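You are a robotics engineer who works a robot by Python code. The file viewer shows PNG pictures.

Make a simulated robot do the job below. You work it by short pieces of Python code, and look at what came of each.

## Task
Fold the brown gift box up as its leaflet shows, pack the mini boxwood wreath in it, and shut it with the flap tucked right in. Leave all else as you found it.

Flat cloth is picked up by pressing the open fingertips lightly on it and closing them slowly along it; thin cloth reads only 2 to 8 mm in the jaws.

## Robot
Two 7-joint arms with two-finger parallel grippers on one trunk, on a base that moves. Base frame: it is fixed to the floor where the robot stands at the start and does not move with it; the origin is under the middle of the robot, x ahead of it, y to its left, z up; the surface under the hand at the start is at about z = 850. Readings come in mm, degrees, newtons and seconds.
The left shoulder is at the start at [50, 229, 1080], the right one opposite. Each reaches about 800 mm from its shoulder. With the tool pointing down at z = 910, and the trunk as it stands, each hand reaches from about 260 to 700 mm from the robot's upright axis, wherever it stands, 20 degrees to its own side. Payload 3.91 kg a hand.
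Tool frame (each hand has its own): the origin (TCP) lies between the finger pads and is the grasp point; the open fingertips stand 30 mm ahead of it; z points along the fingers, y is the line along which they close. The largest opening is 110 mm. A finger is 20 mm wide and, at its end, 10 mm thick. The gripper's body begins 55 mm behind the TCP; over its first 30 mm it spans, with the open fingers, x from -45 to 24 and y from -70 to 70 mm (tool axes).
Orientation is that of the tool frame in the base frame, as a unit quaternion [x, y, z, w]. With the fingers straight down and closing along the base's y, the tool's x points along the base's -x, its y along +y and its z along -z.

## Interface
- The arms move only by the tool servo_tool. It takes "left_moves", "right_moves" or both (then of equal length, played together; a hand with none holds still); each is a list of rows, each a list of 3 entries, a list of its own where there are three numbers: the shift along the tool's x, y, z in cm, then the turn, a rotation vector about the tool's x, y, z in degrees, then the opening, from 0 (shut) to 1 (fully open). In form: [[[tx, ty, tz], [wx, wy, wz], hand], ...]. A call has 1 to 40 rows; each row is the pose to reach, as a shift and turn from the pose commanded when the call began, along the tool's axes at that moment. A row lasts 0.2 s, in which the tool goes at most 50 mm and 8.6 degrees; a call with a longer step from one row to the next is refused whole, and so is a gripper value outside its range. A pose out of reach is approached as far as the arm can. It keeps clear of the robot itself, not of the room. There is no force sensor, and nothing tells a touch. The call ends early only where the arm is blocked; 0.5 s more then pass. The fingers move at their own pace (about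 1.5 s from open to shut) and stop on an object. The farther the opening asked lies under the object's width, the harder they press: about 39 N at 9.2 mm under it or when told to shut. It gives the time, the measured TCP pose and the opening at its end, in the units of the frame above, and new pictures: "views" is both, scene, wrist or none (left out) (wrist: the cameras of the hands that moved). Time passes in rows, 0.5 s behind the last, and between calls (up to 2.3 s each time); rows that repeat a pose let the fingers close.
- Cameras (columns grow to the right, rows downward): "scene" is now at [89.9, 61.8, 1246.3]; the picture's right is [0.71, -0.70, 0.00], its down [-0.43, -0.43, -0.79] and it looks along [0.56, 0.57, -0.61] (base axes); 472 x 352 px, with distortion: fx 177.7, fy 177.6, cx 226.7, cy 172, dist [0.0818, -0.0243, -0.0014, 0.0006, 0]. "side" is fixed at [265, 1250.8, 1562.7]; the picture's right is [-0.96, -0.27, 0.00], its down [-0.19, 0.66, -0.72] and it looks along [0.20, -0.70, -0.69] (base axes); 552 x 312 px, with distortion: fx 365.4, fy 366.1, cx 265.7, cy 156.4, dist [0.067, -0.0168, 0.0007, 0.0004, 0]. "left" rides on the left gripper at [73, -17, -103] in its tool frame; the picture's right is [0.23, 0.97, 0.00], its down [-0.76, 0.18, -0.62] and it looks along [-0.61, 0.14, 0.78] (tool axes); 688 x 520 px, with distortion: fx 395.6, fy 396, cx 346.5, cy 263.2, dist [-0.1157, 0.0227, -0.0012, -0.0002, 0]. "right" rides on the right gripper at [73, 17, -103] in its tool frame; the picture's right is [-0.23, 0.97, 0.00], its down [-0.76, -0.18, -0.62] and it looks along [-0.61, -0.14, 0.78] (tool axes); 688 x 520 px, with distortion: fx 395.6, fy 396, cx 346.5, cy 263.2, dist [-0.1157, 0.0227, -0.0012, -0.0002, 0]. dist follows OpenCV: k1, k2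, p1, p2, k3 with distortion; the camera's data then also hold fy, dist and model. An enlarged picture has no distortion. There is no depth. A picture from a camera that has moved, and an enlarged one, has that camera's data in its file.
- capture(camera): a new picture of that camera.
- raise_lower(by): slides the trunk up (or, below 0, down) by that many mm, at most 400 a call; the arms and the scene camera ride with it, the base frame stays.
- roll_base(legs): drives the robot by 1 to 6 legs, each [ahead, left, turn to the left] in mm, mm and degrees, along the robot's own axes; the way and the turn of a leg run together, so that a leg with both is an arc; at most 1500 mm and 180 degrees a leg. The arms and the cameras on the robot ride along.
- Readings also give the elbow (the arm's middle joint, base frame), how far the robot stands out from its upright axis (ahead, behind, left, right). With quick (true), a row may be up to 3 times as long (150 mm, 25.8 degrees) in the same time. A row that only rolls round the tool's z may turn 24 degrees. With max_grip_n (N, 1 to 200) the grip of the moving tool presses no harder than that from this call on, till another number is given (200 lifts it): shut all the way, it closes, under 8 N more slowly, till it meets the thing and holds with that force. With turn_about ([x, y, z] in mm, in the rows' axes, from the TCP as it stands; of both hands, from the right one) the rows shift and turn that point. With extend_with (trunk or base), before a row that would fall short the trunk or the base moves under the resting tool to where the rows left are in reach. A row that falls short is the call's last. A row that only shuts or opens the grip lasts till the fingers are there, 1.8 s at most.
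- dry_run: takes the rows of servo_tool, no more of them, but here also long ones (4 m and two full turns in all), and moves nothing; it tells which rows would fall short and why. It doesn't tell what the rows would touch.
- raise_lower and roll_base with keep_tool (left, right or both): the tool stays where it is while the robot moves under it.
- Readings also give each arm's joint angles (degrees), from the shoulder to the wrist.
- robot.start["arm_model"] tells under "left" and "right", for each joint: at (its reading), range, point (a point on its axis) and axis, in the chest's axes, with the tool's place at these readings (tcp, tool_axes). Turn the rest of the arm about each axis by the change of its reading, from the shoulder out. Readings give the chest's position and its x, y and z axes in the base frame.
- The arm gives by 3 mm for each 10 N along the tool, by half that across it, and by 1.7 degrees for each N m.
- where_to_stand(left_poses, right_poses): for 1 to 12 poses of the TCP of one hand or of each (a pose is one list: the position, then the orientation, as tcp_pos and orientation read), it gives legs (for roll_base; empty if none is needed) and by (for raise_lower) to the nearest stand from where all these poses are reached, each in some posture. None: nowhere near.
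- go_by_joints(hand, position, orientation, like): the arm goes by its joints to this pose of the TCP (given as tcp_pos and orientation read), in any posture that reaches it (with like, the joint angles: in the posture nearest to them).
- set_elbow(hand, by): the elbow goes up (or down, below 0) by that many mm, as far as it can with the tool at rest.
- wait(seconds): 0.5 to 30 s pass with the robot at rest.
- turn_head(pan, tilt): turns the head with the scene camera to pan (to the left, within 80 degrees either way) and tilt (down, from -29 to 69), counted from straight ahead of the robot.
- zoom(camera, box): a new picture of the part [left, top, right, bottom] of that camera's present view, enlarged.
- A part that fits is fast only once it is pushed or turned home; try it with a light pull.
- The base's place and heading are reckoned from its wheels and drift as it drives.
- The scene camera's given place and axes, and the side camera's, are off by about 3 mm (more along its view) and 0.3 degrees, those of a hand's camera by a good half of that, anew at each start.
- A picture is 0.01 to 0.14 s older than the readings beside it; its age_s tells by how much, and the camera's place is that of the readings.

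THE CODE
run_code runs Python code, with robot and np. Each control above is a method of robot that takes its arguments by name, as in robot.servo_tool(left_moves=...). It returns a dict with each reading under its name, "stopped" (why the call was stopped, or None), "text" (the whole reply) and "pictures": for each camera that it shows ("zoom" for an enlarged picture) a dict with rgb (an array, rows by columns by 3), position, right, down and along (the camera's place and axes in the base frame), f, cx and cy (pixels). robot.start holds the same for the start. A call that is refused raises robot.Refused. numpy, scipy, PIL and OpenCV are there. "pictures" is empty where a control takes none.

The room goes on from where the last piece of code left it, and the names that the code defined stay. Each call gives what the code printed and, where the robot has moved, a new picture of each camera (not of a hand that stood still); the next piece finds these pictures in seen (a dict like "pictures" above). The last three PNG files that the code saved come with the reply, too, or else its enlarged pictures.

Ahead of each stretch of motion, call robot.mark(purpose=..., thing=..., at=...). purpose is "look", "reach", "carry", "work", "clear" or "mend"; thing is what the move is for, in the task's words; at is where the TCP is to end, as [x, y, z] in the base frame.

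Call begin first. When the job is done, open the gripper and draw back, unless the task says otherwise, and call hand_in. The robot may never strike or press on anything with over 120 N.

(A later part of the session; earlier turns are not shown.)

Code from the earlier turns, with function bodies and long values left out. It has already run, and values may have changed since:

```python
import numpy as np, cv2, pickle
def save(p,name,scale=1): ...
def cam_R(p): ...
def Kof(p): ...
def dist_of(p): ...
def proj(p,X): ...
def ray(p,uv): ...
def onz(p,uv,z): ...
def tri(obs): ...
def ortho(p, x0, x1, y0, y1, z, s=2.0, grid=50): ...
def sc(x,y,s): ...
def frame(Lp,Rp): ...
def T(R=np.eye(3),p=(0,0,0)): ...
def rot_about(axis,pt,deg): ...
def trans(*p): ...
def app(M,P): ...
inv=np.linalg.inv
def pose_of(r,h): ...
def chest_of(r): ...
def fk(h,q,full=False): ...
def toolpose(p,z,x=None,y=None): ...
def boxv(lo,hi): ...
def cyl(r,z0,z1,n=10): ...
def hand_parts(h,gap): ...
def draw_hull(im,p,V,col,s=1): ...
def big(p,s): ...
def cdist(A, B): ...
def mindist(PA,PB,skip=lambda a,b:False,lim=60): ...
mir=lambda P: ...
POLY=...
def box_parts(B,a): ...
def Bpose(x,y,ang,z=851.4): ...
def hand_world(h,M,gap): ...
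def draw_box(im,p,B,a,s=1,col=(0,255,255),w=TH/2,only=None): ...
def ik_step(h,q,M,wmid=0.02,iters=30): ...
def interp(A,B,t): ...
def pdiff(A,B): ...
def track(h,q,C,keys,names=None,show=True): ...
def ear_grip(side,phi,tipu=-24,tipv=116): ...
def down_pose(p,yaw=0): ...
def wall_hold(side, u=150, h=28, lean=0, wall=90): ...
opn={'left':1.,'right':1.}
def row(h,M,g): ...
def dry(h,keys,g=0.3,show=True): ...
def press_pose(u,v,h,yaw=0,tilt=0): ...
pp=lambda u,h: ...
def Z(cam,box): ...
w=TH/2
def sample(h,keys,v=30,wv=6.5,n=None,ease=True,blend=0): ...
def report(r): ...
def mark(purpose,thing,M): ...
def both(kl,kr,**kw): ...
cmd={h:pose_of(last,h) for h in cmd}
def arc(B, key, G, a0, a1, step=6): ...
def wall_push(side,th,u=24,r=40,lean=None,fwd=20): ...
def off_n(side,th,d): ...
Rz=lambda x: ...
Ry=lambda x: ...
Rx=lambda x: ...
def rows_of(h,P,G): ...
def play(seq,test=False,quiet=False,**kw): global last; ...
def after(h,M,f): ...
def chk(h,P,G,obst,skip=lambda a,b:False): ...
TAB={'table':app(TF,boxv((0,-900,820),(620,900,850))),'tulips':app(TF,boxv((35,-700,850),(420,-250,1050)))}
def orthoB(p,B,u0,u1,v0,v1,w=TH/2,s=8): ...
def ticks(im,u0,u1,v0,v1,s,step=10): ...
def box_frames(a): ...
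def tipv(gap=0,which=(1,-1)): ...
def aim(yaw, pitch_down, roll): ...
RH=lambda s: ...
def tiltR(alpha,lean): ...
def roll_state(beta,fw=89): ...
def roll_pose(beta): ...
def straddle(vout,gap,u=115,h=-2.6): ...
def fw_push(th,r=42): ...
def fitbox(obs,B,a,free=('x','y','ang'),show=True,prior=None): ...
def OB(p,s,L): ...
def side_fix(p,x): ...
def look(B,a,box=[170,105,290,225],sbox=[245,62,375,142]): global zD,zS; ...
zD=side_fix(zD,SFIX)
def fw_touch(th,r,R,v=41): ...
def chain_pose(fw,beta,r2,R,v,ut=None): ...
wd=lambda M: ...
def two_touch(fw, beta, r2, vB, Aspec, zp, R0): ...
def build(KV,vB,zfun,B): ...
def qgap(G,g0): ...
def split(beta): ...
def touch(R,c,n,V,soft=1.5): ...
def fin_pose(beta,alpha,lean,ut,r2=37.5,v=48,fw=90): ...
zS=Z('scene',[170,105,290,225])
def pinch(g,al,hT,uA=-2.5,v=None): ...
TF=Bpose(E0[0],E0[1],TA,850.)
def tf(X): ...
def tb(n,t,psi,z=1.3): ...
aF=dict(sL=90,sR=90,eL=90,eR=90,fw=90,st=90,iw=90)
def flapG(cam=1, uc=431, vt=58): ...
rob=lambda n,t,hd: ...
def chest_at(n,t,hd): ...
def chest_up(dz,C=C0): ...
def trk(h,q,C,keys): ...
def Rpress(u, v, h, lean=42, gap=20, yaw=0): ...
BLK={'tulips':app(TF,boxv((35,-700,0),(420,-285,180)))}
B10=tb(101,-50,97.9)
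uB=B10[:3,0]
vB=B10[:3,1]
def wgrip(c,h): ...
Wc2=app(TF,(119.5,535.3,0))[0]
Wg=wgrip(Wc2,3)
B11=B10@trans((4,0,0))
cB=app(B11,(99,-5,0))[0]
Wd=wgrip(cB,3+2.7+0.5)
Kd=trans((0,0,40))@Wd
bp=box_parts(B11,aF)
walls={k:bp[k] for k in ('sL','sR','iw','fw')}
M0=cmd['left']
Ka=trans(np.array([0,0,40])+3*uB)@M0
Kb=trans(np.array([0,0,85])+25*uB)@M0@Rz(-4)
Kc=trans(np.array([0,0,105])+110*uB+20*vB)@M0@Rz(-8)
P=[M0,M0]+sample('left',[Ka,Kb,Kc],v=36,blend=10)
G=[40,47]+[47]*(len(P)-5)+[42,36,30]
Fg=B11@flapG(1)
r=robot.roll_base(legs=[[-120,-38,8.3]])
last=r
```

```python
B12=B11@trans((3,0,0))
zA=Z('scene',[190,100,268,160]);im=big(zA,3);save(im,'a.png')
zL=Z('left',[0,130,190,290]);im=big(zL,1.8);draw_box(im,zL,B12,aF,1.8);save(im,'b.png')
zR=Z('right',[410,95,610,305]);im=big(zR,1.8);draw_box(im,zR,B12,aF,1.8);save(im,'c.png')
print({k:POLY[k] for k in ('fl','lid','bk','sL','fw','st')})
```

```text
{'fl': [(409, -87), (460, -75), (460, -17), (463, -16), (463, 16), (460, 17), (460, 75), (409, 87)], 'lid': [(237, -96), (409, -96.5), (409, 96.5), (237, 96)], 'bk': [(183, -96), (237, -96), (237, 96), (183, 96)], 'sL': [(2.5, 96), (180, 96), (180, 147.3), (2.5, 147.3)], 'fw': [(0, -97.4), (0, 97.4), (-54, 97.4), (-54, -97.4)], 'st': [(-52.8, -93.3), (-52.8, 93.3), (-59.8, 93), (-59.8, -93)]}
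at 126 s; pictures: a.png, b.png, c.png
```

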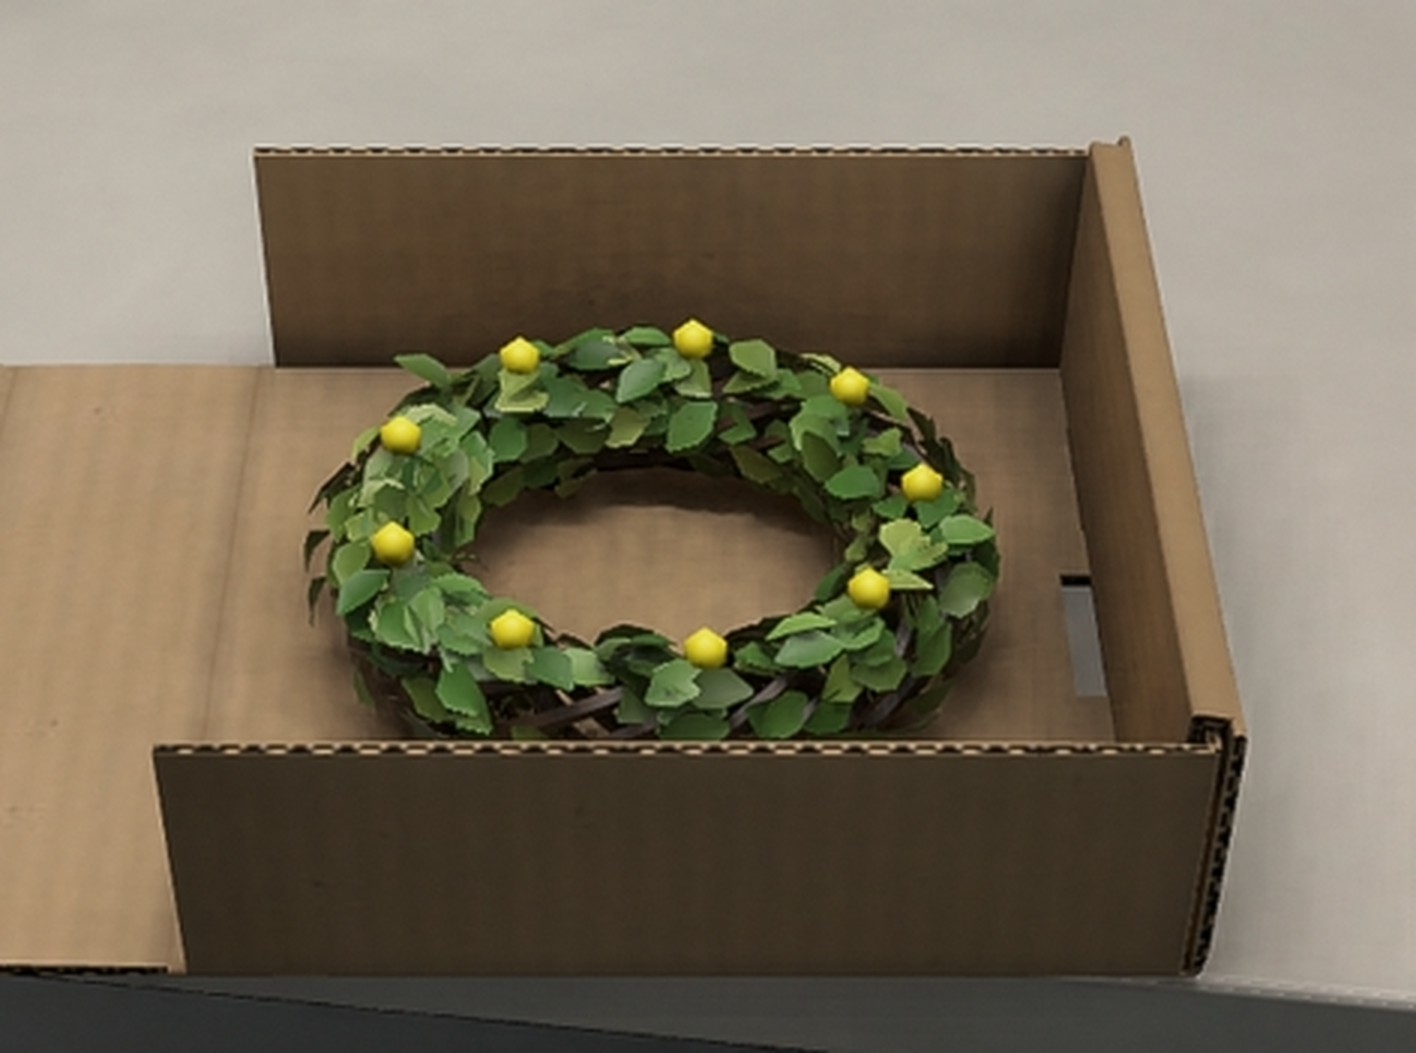

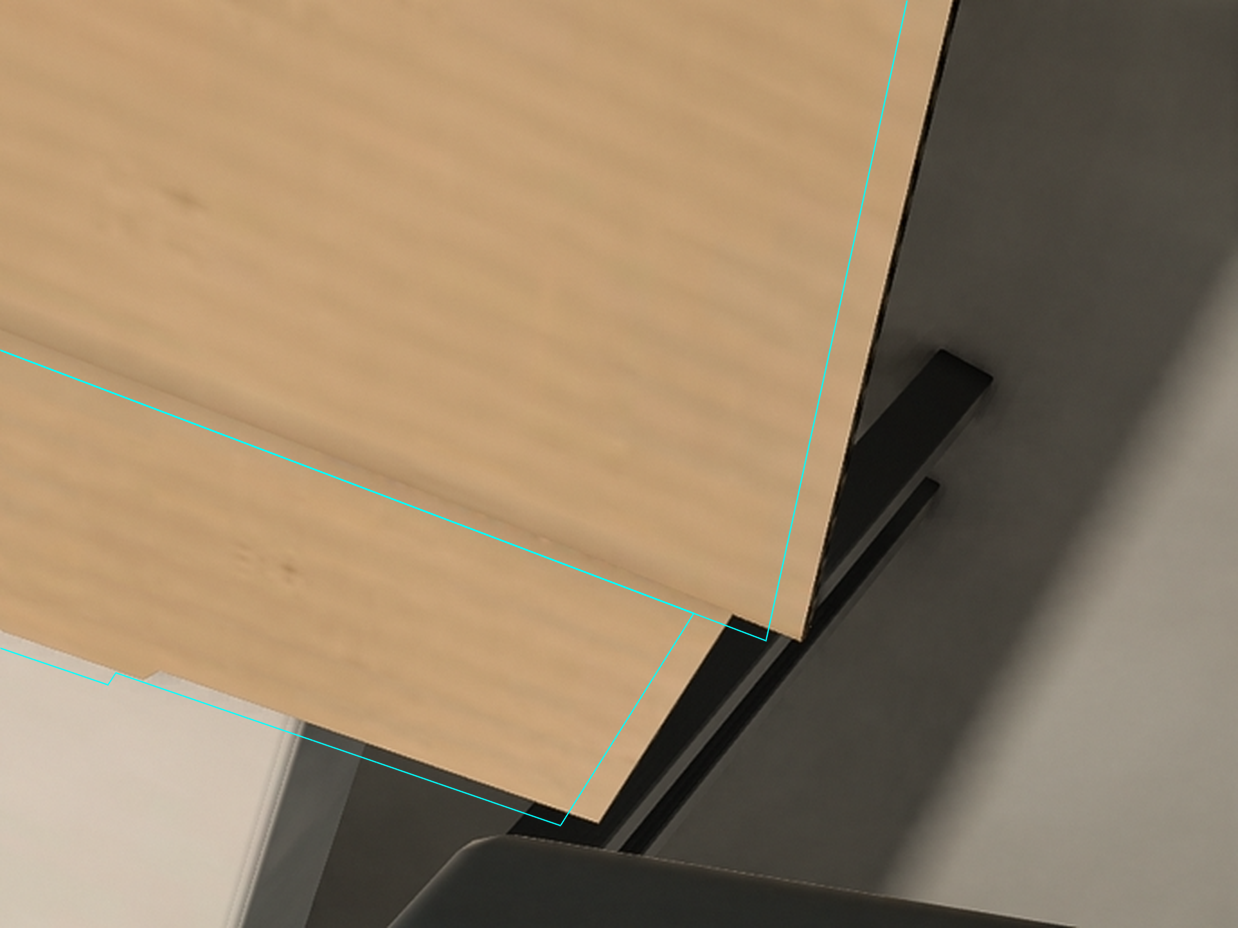

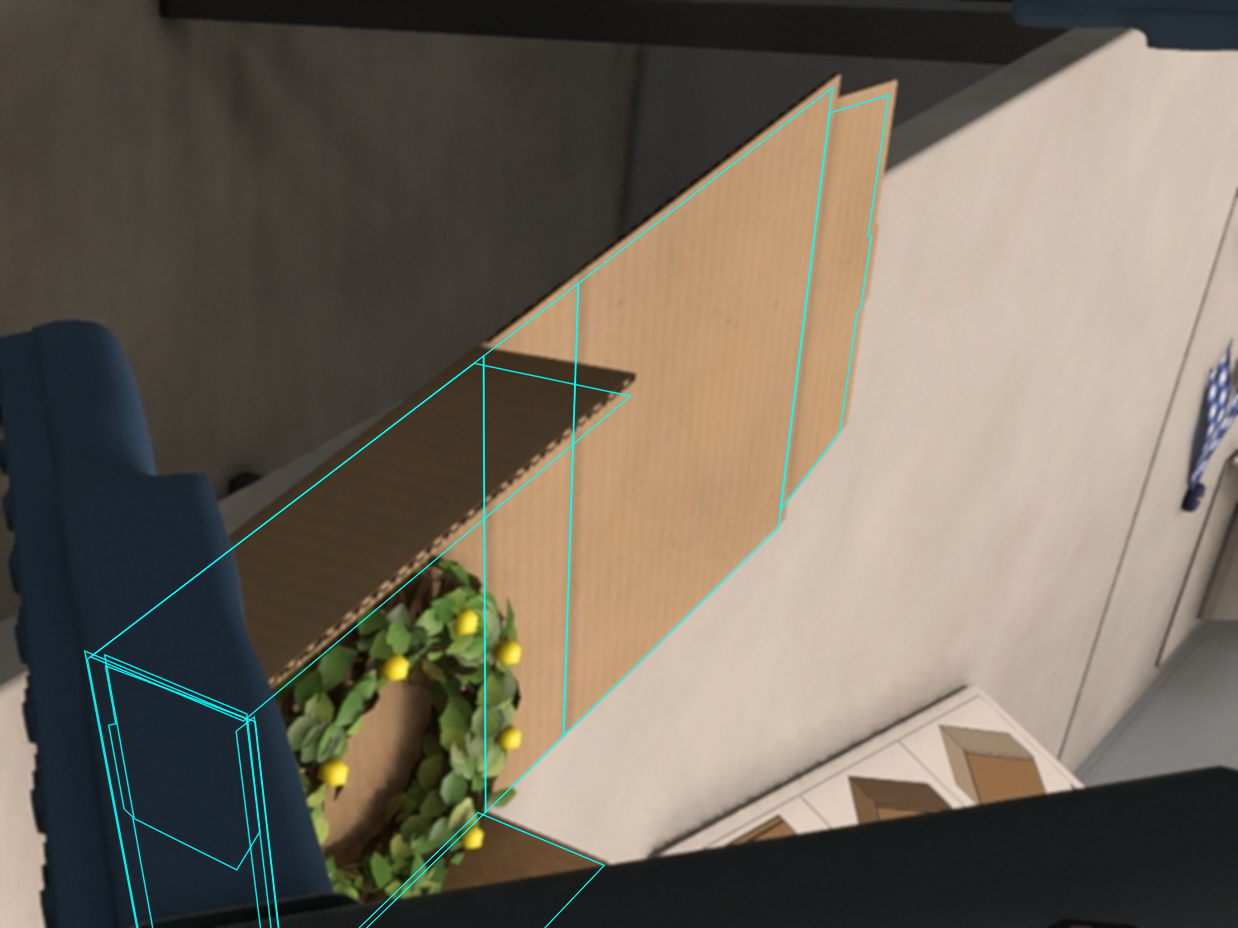

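```python
oS=OB(zA,3,[((254,155),'sR',(180,-147.3,w)),((274,366),'base',(180,-94.6,w)),((154,755),'sL',(180,147.3,-w)),((186,972),'base',(180,97.3,-.5)),
  ((1246,738),'fw',(-53.5,97.4,-w)),((1128,138),'fw',(-54,-97.4,-w)),((1200,972),'base',(-1.6,97.4,0))])
oL=OB(zL,1.8,[((802,640),'lid',(409,96.5,w)),((732,614),'fl',(409,87,w)),((598,823),'fl',(460,75,w)),((158,671),'fl',(460,17,w))])
oR=OB(zR,1.8,[((841,75),'lid',(409,96.5,w)),((897,80),'fl',(460,75,w)),((636,374),'sL',(180,147.3,-w)),((843,425),'fl',(460,-75,w)),((783,520),'lid',(409,-96.5,w))])
a1=dict(aF,sL=89,sR=89,fw=89)
def rel(Bm): 
    D=inv(B11)@Bm;return np.round(D[:3,3],1),round(np.degrees(np.arctan2(D[1,0],D[0,0])),2)
Bs,_=fitbox(oS,B12,a1);print('scene',rel(Bs))
Bs2,_=fitbox(oS,B12,a1,free=('x','y','z','ang'));print('scene z',rel(Bs2))
Bl_,_=fitbox(oL,B12,a1,free=('x','y'));print('left',rel(Bl_))
Br_,_=fitbox(oR,B12,a1,free=('x','y'));print('right',rel(Br_))
Ba,_=fitbox(oS+oL+oR,B12,a1,free=('x','y','z','ang'));print('all',rel(Ba))
for nm,uv in (('strip near',(1191,715)),('strip far',(1089,143))):
    print(nm,np.round(app(inv(Bs),onz(zA,[sc(*uv,3)],Bs[2,3]+53.9)),1))
for nm,uv in (('slot',(1060,575)),('slot',(1076,696)),('floor/iw far',(1060,368)),('floor/iw',(1114,738)),('crease',(260,368)),('crease',(205,738)),('lid crease',(12,366))):
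    print(nm,np.round(app(inv(Bs),onz(zA,[sc(*uv,3)],Bs[2,3]+1.35)),1))
```

```text
{'x': 442.6, 'y': 244.6, 'ang': 107.0} res mm [0.5 1.  1.3 0.2 0.6 0.8 0.3]
scene (array([ 3.6, -1.1,  0. ]), np.float64(0.32))
{'x': 442.5, 'y': 244.6, 'z': 851.4, 'ang': 107.0} res mm [0.5 1.  1.3 0.2 0.6 0.8 0.3]
scene z (array([ 3.6, -1. ,  0.1]), np.float64(0.32))
{'x': 437.9, 'y': 239.6} res mm [0.4 0.3 0.3 0.5]
left (array([0.2, 4.8, 0. ]), np.float64(0.0))
{'x': 438.2, 'y': 246.7} res mm [1.1 2.1 1.2 1.2 0.7]
right (array([7. , 2.5, 0. ]), np.float64(0.0))
{'x': 441.1, 'y': 243.5, 'z': 852.3, 'ang': 107.2} res mm [0.8 1.4 0.4 1.3 1.4 1.2 1.4 2.  2.  2.5 2.9 2.1 2.2 1.8 1.6 0.7]
all (array([3.1, 0.6, 1. ]), np.float64(0.54))
strip near [[ 6.3 93.1 53.9]]
strip far [[  6.3 -96.1  53.9]]
slot [[ 14.  -19.3   1.4]]
slot [[14.2 20.2  1.4]]
floor/iw far [[  7.6 -95.4   1.3]]
floor/iw [[ 8.  33.2  1.4]]
crease [[183.2 -95.6   1.4]]
crease [[182.8  32.9   1.4]]
lid crease [[237.7 -96.5   1.4]]
at 126 s; pictures: none, as the robot has not moved
```

```python
B12=Bpose(441.6,243.6,107.1,851.4)
C2=chest_of(last);qL=np.array(last['left_joint angles']);qR=np.array(last['right_joint angles'])
Gf=flapG(1,uc=429,vt=58)
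Lpre=B12@trans((0,66,0))@Gf
def swivel(h,q,Mc,deg):
    E,pts,axs=fk(h,q,True);q=np.array(q,float)
    for i in range(int(abs(deg)/2)):
        E,pts,axs=fk(h,q,True);J=np.r_[np.cross(axs,E[:3,3]-pts).T/200,axs.T];nvec=np.linalg.svd(J)[2][-1]
        if nvec[1]*np.sign(deg)<0: nvec=-nvec
        q=q+nvec/np.abs(nvec[:3]).max()*2
        q,_,_=ik_step(h,q,Mc,iters=6)
    return q
q0,e1,e2=ik_step('left',np.array([0,35,-15,112,-25,-22,145.]),inv(C2)@Lpre,iters=8);q0,e1,e2=ik_step('left',q0,inv(C2)@Lpre,iters=8)
for d in (0,10,20,30,40):
    q=swivel('left',q0,inv(C2)@Lpre,d);print(d,q.round(),app(C2,fk('left',q,True)[1][3]).round())
bp=box_parts(B12,a1);OBS={**bp,'table':TAB['table']}
q1=swivel('left',q0,inv(C2)@Lpre,14)
for t in np.linspace(0,1,11):
    M=C2@fk('left',qL+(q1-qL)*t);print(round(t,1),tf(M[:3,3])[0],mindist(hand_world('left',M,30),OBS,lim=200))
```

```text
0 [-19.  32.   2. 119. -31. -15. 151.] [[-312.  523.  830.]]
10 [-19.  40.  -3. 119. -46. -21. 172.] [[-314.  558.  853.]]
20 [-19.  40.  -3. 119. -46. -21. 172.] [[-314.  558.  853.]]
30 [-19.  40.  -3. 119. -46. -21. 172.] [[-314.  558.  853.]]
40 [-19.  40.  -3. 119. -46. -21. 172.] [[-314.  558.  853.]]
0.0 [-138.6  165.7  141.6] (np.float64(115.7), 'f-tip', 'sL')
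0.1 [-101.4  137.8  110.7] (np.float64(58.6), 'f-tip', 'sL')
0.2 [-68.1 114.   91.4] (np.float64(20.7), 'f-tip', 'sL')
0.3 [-38.8 102.3  81.6] (np.float64(8.9), 'f-tip', 'sL')
0.4 [-14.8 108.1  76.9] (np.float64(0.0), 'f+tip', 'sL')
0.5 [  1.  133.1  72.2] (np.float64(0.8), 'f+base', 'sL')
0.6 [  5.  174.1  64. ] (np.float64(27.7), 'f+tip', 'bk')
0.7 [ -5.8 224.6  51.4] (np.float64(17.1), 'f+tip', 'lid')
0.8 [-31.6 276.3  35.8] (np.float64(0.9), 'f+base', 'lid')
0.9 [-69.4 322.4  18.9] (np.float64(0.0), 'f+tip', 'lid')
1.0 [-114.8  359.     1.4] (np.float64(32.3), 'f-tip', 'lid')
at 126 s; pictures: none, as the robot has not moved
```

```python
Lpre=B12@trans((0,52,0))@Gf
def viaL(f,n,t,z):
    M=interp(cmd['left'],Lpre,f);M[:3,3]=app(TF,(n,t,z))[0];return M
print(tf(Lpre[:3,3]))
KLa=[viaL(.45,-120,290,105),viaL(.85,-118,355,35),Lpre]
PLa=sample('left',KLa,v=34,wv=7,blend=14)
chk('left',PLa,30,OBS)
track('left',qL,C2,KLa)
curl=[(0,0,0),(15,15,15),(30,30,32),(45,45,50),(60,60,70),(72,72,88),(79,80,97),(80,84,94),(80,88,86)]
KC=[B12@box_frames(dict(bk=b,lid=l,fl=f))['fl']@Gf for b,l,f in curl]
PC=after('left',Lpre,lambda:sample('left',KC,v=90,wv=18,ease=False))
print(len(PLa),len(PC))
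play({'left':(PLa+PC,30)},test=True)
```

```text
[[-100.9  361.     1.4]]
left [60, 60, 60, 60, 60, 60, 60, 60, 60, 60, 52, 43, 35, 25, 21, 21] (np.float64(21.5), 'f+tip', 'lid')
l 0 [ 106   70 -105  133   56  -73  170] margin 2 err 0.2 elbow [-165.  693. 1116.]
l 1 [ 30  82 -62 130 -25 -51 172] margin 0 err 23.4 elbow [-251.  688. 1036.]
l 2 [-16  37  -2 117 -40 -19 163] margin 8 err 18.5 elbow [-300.  549.  841.]
16 16
dry: 32 rows; every row is in reach
at 126 s; pictures: scene, side
```

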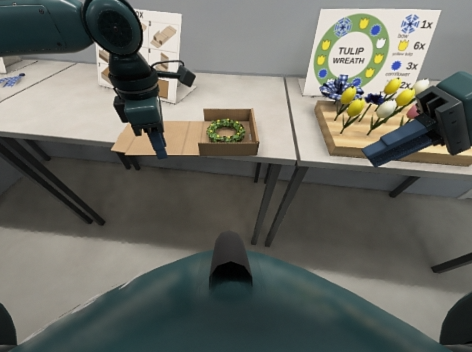

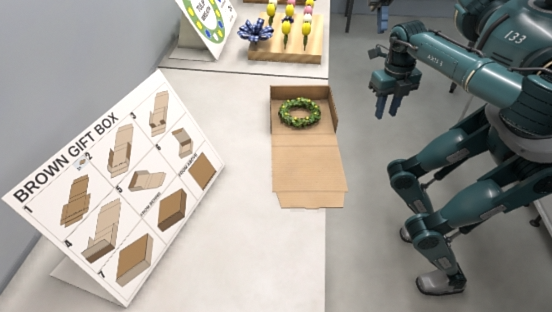

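```python
Rhov=B12@Rpress(-4,0,54+22,lean=40,gap=20)
Rm=interp(cmd['right'],Rhov,.55);Rm[:3,3]+=25*TF[:3,1]+np.array([0,0,20])
PLa=sample('left',KLa,v=30,wv=6,blend=14)
PRa=sample('right',[Rm,Rhov],n=len(PLa),blend=14)
chk('right',PRa,20,{**OBS,**BLK});chk('right',PRa,20,BLK)
track('right',qR,C2,[Rm,Rhov,B12@Rpress(2.5,0,47,lean=40)])
GL=qgap(np.linspace(30,22,len(PLa)),30);GL[-1]=GL[-2]
if play({'left':(PLa,GL),'right':(PRa,20.)},test=True):
    mark('reach','flap of the brown gift box (left) and top of its front wall (right)',Lpre)
    r=play({'left':(PLa,GL),'right':(PRa,20.)},views='both')
    pl=r['pictures']['left'];pr=r['pictures']['right']
    im=big(pl,1.8);draw_box(im,pl,B12,a1,1.8);save(im,'a.png')
    im=big(pr,1.8);draw_box(im,pr,B12,a1,1.8);save(im,'b.png')
```

```text
right [60, 60, 60, 60, 60, 60, 58, 47, 43, 47, 52, 58, 59, 49, 38, 28, 22, 19] (np.float64(19.2), 'f-tip', 'fw')
right [60, 60, 60, 60, 60, 60, 58, 47, 43, 47, 52, 58, 60, 60, 60, 60, 60, 60] (np.float64(43.1), 'body', 'tulips')
r 0 [ 107   51 -104   90  135  -66   30] margin 28 err 0.0 elbow [ 193. -211. 1144.]
r 1 [ 92  25 -95  48 132 -75  16] margin 31 err 0.0 elbow [ 242.  -77. 1095.]
r 2 [ 89  24 -94  47 130 -73  16] margin 33 err 0.0 elbow [ 242.  -73. 1079.]
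dry: 18 rows; every row is in reach
left tcp [180.9 610.9 850.8] off [-0.7 -1.6 -0.6] ang 0.3 gap 23.7 q [-16  40  -5 118 -45 -21 171] el [-302  564  852]
right tcp [449.9 214.5 944.4] off [-0.8  0.5  0.4] ang 0.3 gap 20.7 q [  96   25 -104   48  141  -72   14] el [ 242  -77 1109]
t 130.9 chest z 1084.8 stopped None
at 131 s; pictures: scene, right, left, side, a.png, b.png
```

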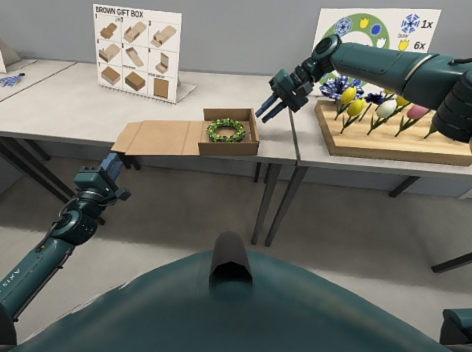

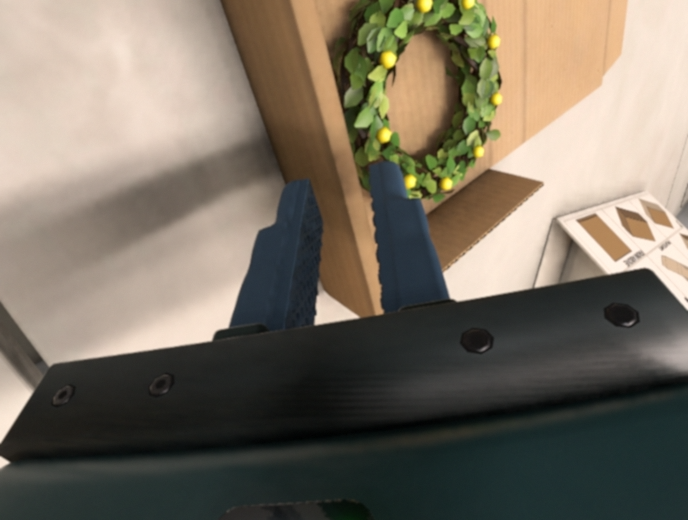

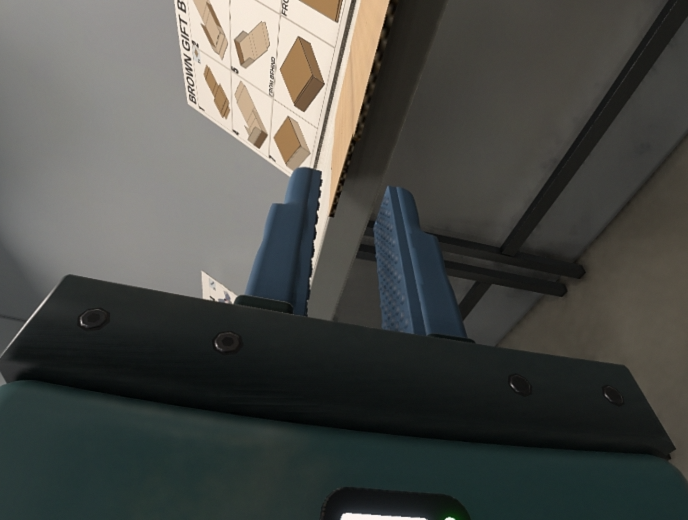

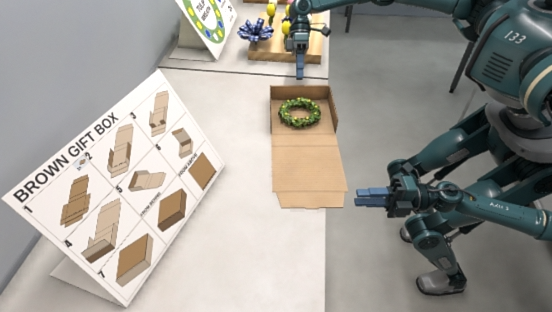

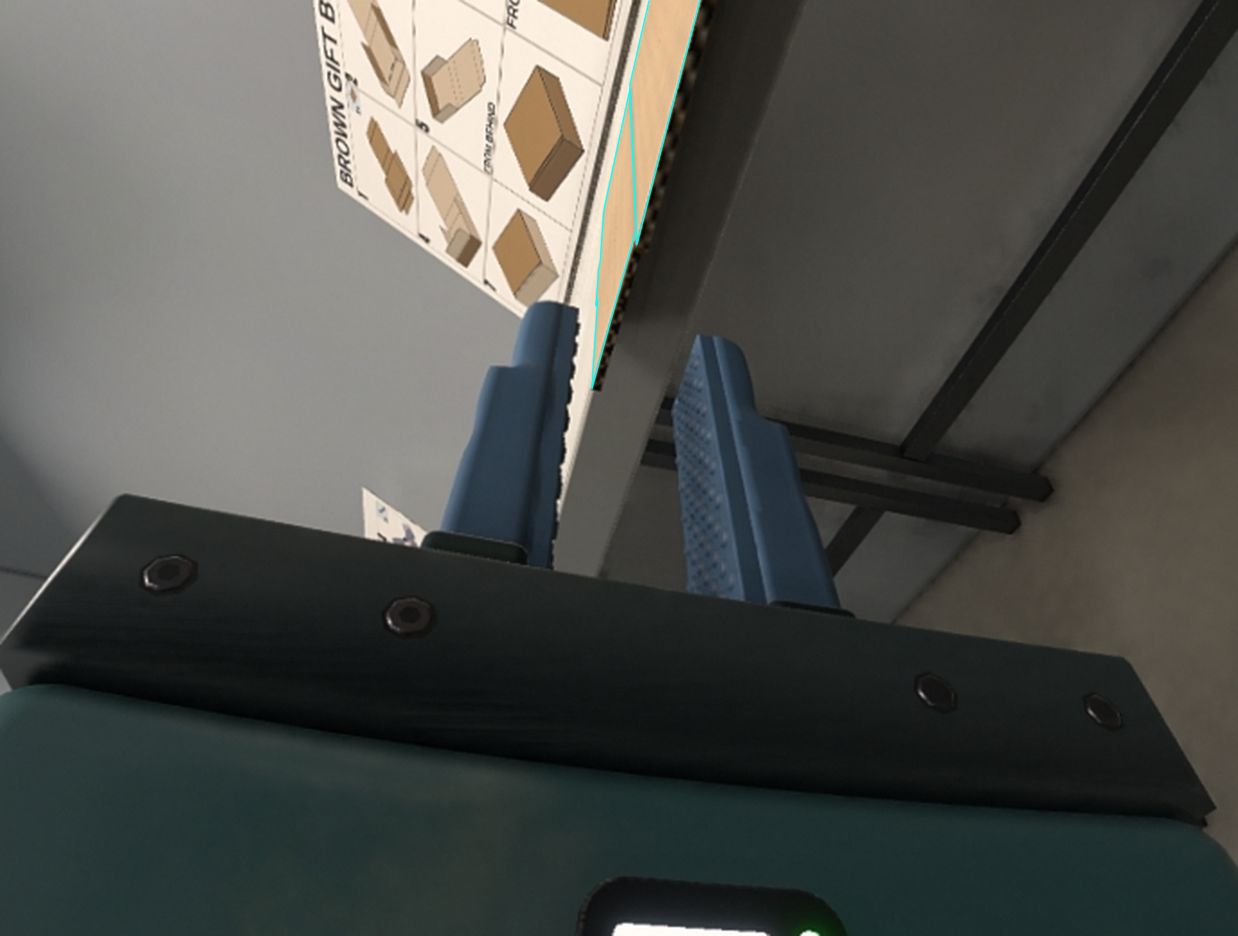

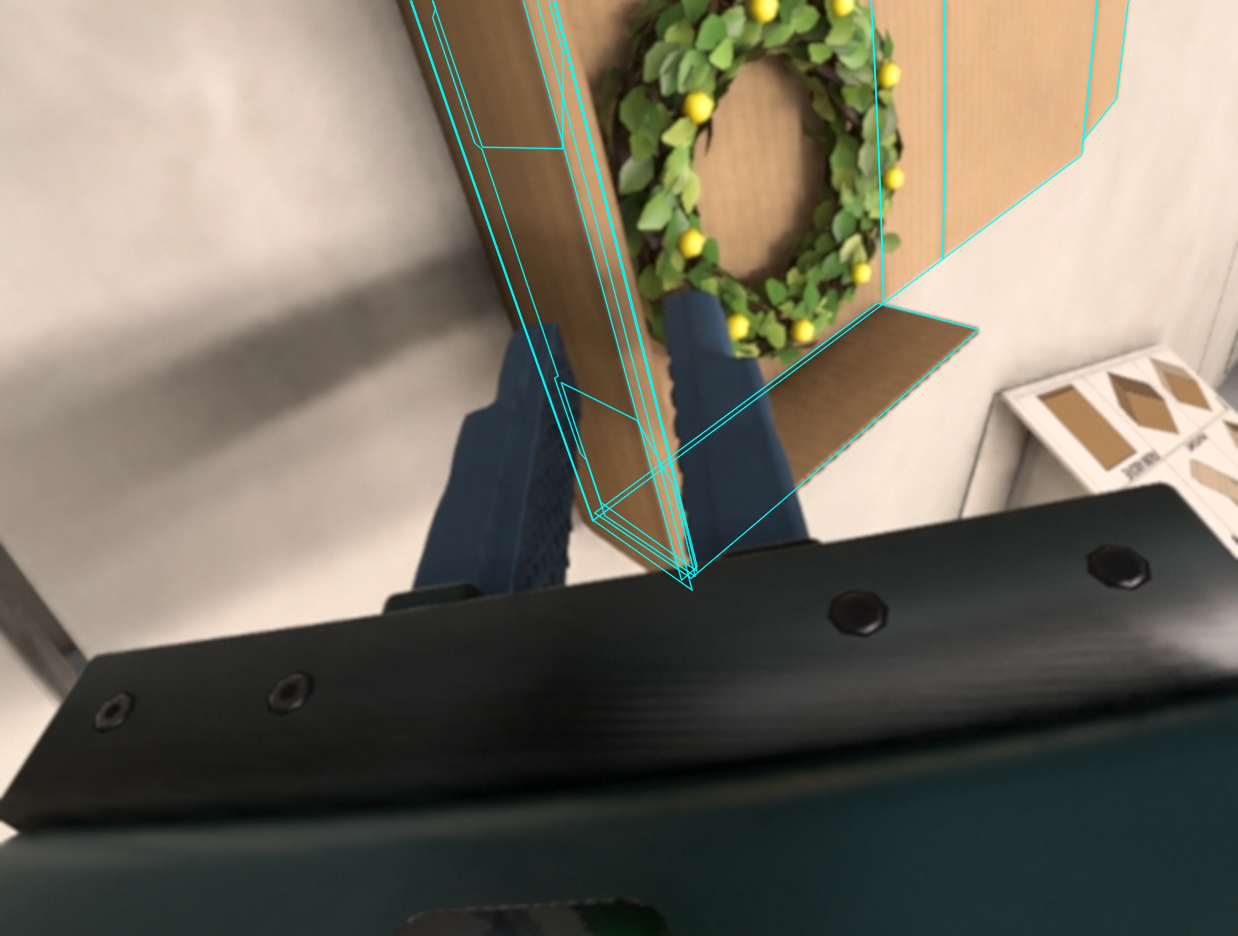

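```python
def draw_pts(im,p,X,s,col=(255,0,0)):
    for uv in (proj(p,X)+.5)*s-.5: cv2.drawMarker(im,(int(round(uv[0])),int(round(uv[1]))),col,0,10,1)
def tips(h,r=None):
    r=r or last;M=pose_of(r,h);g=r[h+'_finger_gap']/2
    return app(M,[(x,s*g,30) for x in (-10,10) for s in (-1,1)])
zA=Z('scene',[235,98,290,140]);im=big(zA,2.6);draw_box(im,zA,B12,a1,2.6,only=('st','fw'));draw_pts(im,zA,tips('right'),2.6);save(im,'a.png')
zB=Z('scene',[92,130,152,175]);im=big(zB,2.6);draw_box(im,zB,B12,a1,2.6);draw_pts(im,zB,tips('left'),2.6);save(im,'b.png')
zL=Z('left',[300,120,400,230]);im=big(zL,1.6);draw_box(im,zL,B12,a1,1.6);draw_pts(im,zL,tips('left'),1.6);save(im,'c.png')
print(np.round(app(inv(B12),tips('right')),1),np.round(app(inv(B12),tips('left')),1))
```

```text
[[-18.8  -9.3  63.4]
 [ -3.   -9.4  76.8]
 [-18.8  10.7  63.4]
 [ -3.   10.6  76.8]] [[437.8 111.1  11.1]
 [437.7 111.2 -12.6]
 [417.8 111.1  11.2]
 [417.7 111.2 -12.5]]
at 131 s; pictures: a.png, b.png, c.png
```

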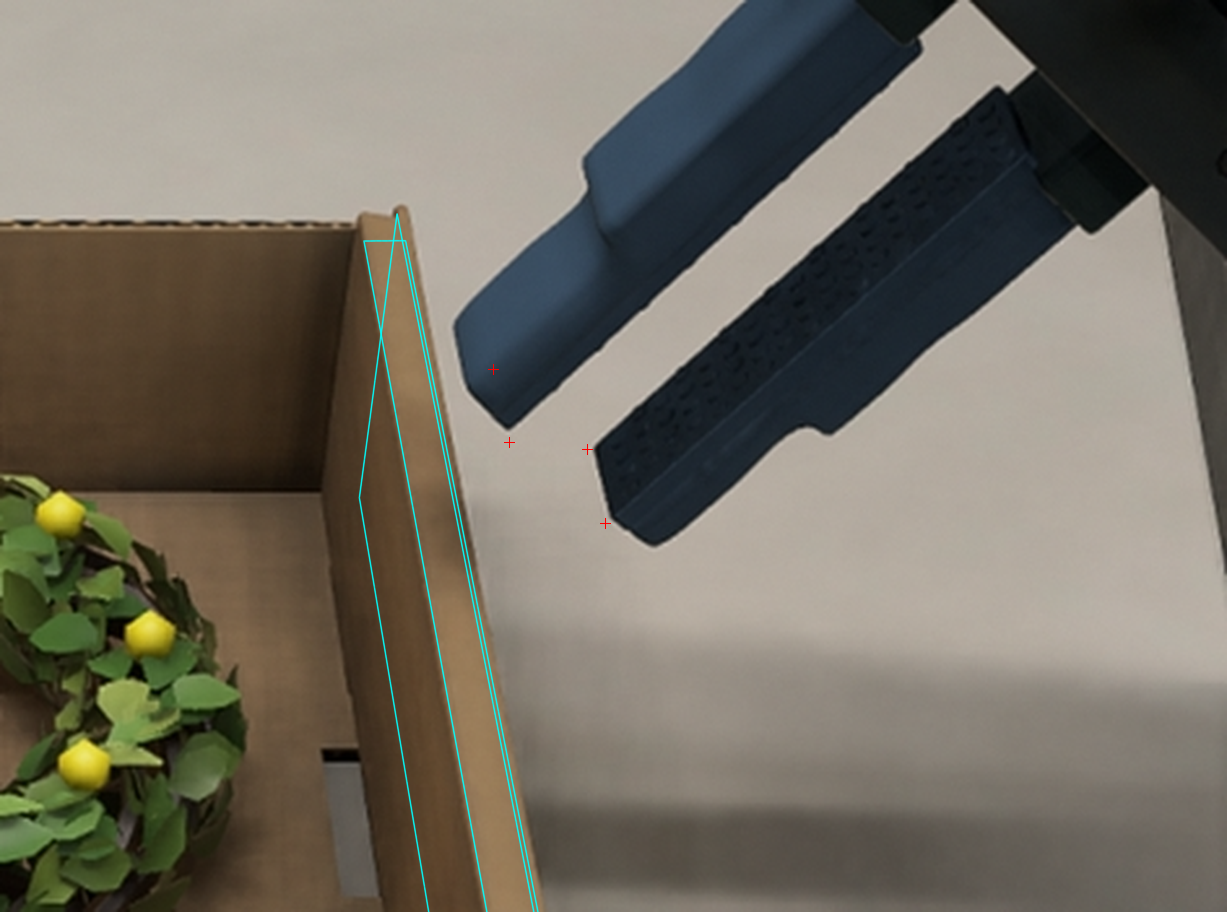

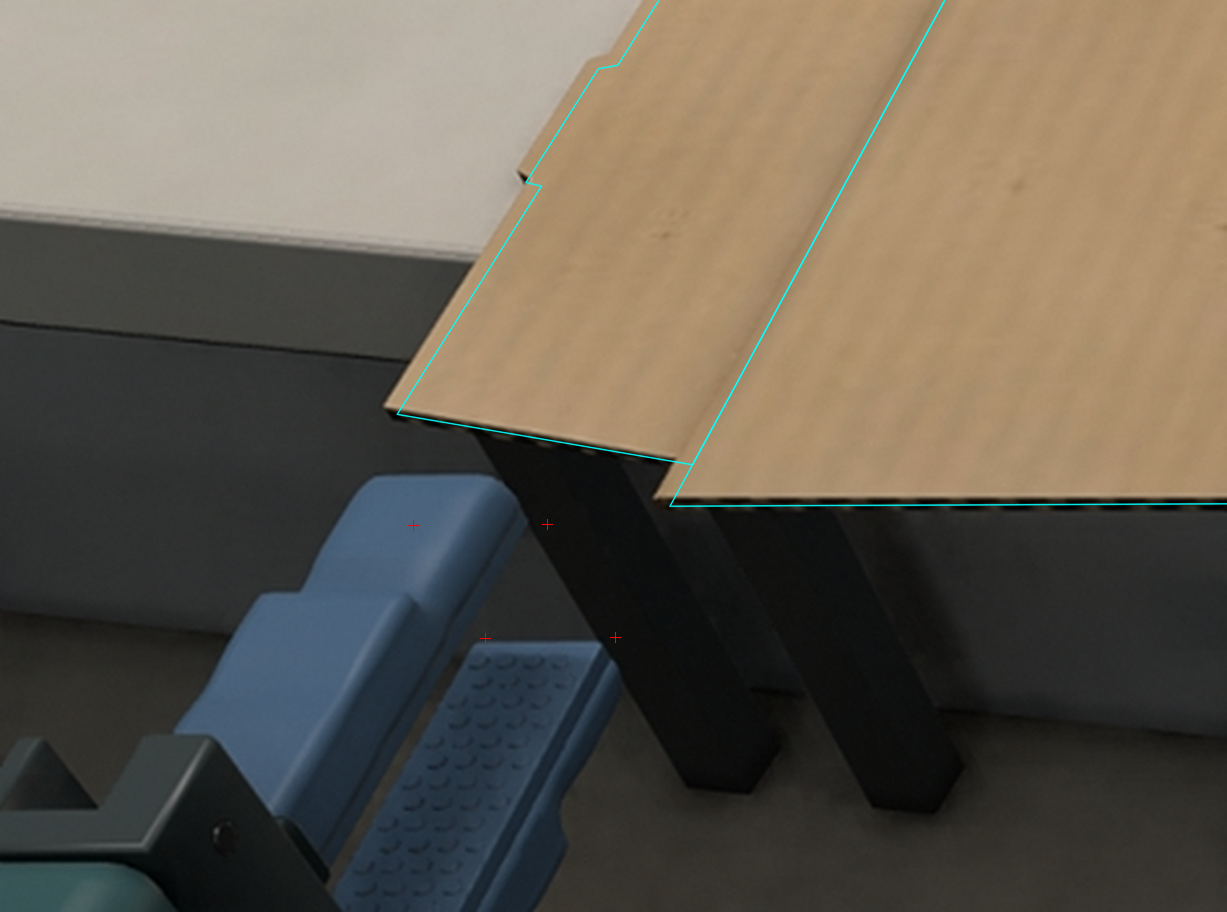

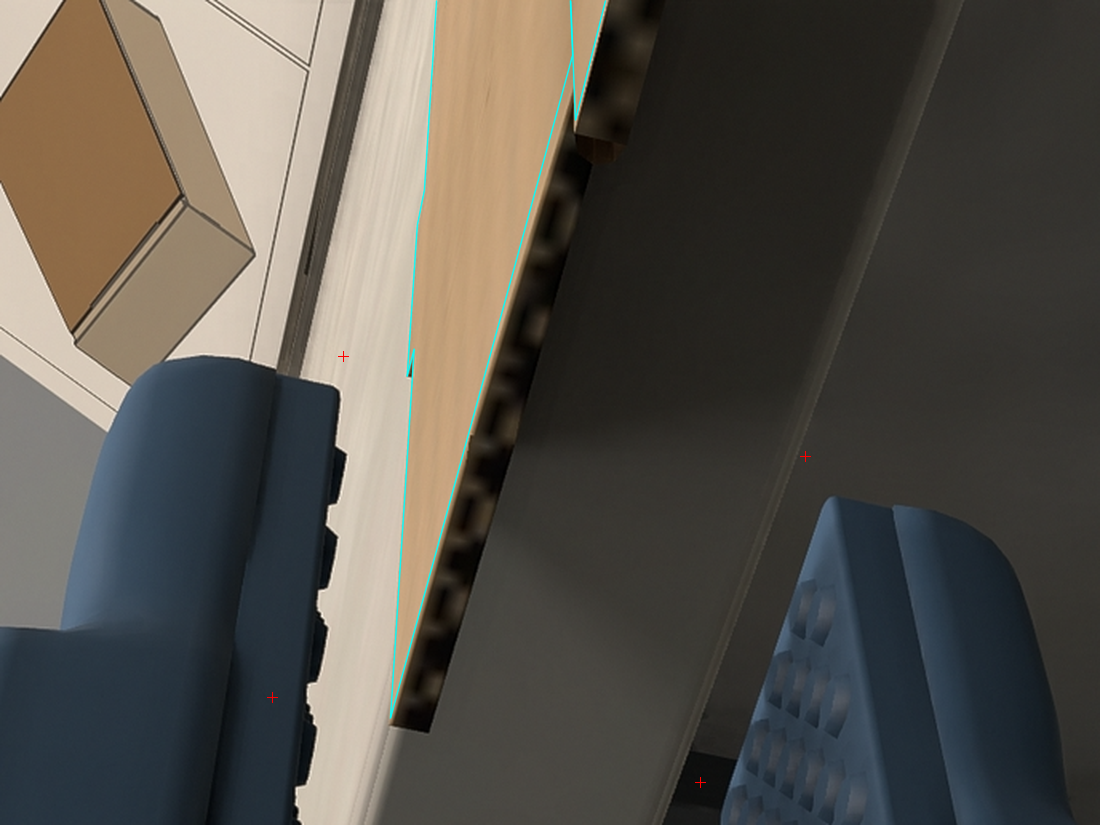

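```python
Lg=B12@trans((0,0,1.2))@Gf
Rp1=B12@Rpress(2.2,0,58,lean=40,gap=20);Rp2=B12@Rpress(2.4,0,46.5,lean=40,gap=20)
PRb=sample('right',[Rp1],v=12)+[interp(Rp1,Rp2,t) for t in (.4,.75,1)]
PLb=sample('left',[Lg],v=18,n=len(PRb)-1)
GL=[opn['left']*110]*(len(PLb)-1)+[18]
PLb+=[Lg,Lg];GL+=[9,0]
if play({'left':(PLb,GL),'right':(PRb,20.)},test=True):
    mark('reach','grip the flap (left), hold the box down by its front wall (right)',Lg)
    r=play({'left':(PLb,GL),'right':(PRb,20.)},max_grip_n=39,views='both')
    zA=Z('scene',[235,98,290,140]);im=big(zA,2.6);draw_box(im,zA,B12,a1,2.6,only=('st','fw'));draw_pts(im,zA,tips('right'),2.6);save(im,'a.png')
    zB=Z('scene',[92,130,152,175]);im=big(zB,2.6);draw_box(im,zB,B12,a1,2.6);draw_pts(im,zB,tips('left'),2.6);save(im,'b.png')
    zL=Z('left',[300,100,420,300]);im=big(zL,1.6);draw_box(im,zL,B12,a1,1.6);draw_pts(im,zL,tips('left'),1.6);save(im,'c.png')
    print(np.round(app(inv(B12),tips('right')),1),np.round(app(inv(B12),tips('left')),1))
```

```text
dry: 7 rows; every row is in reach
left tcp [229.5 627.5 852.1] off [-1.8 -0.3 -0.5] ang 0.3 gap 2.0 q [ -4  36  -7 108 -33 -18 157] el [-247  560  832]
right tcp [449.2 219.9 921.5] off [ 0.4 -0.2  7. ] ang 1.2 gap 21.5 q [  93   24 -103   47  140  -70   12] el [ 245  -73 1095]
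t 133.1 chest z 1085.8 stopped None
[[-13.3 -10.4  40.5]
 [  2.9 -10.5  54.6]
 [-13.2   9.6  40.4]
 [  3.    9.5  54.6]] [[ 4.392e+02  5.980e+01  1.800e+00]
 [ 4.392e+02  5.980e+01 -2.000e-01]
 [ 4.192e+02  5.990e+01  1.700e+00]
 [ 4.192e+02  5.990e+01 -3.000e-01]]
at 133 s; pictures: scene, right, left, side, a.png, b.png, c.png
```

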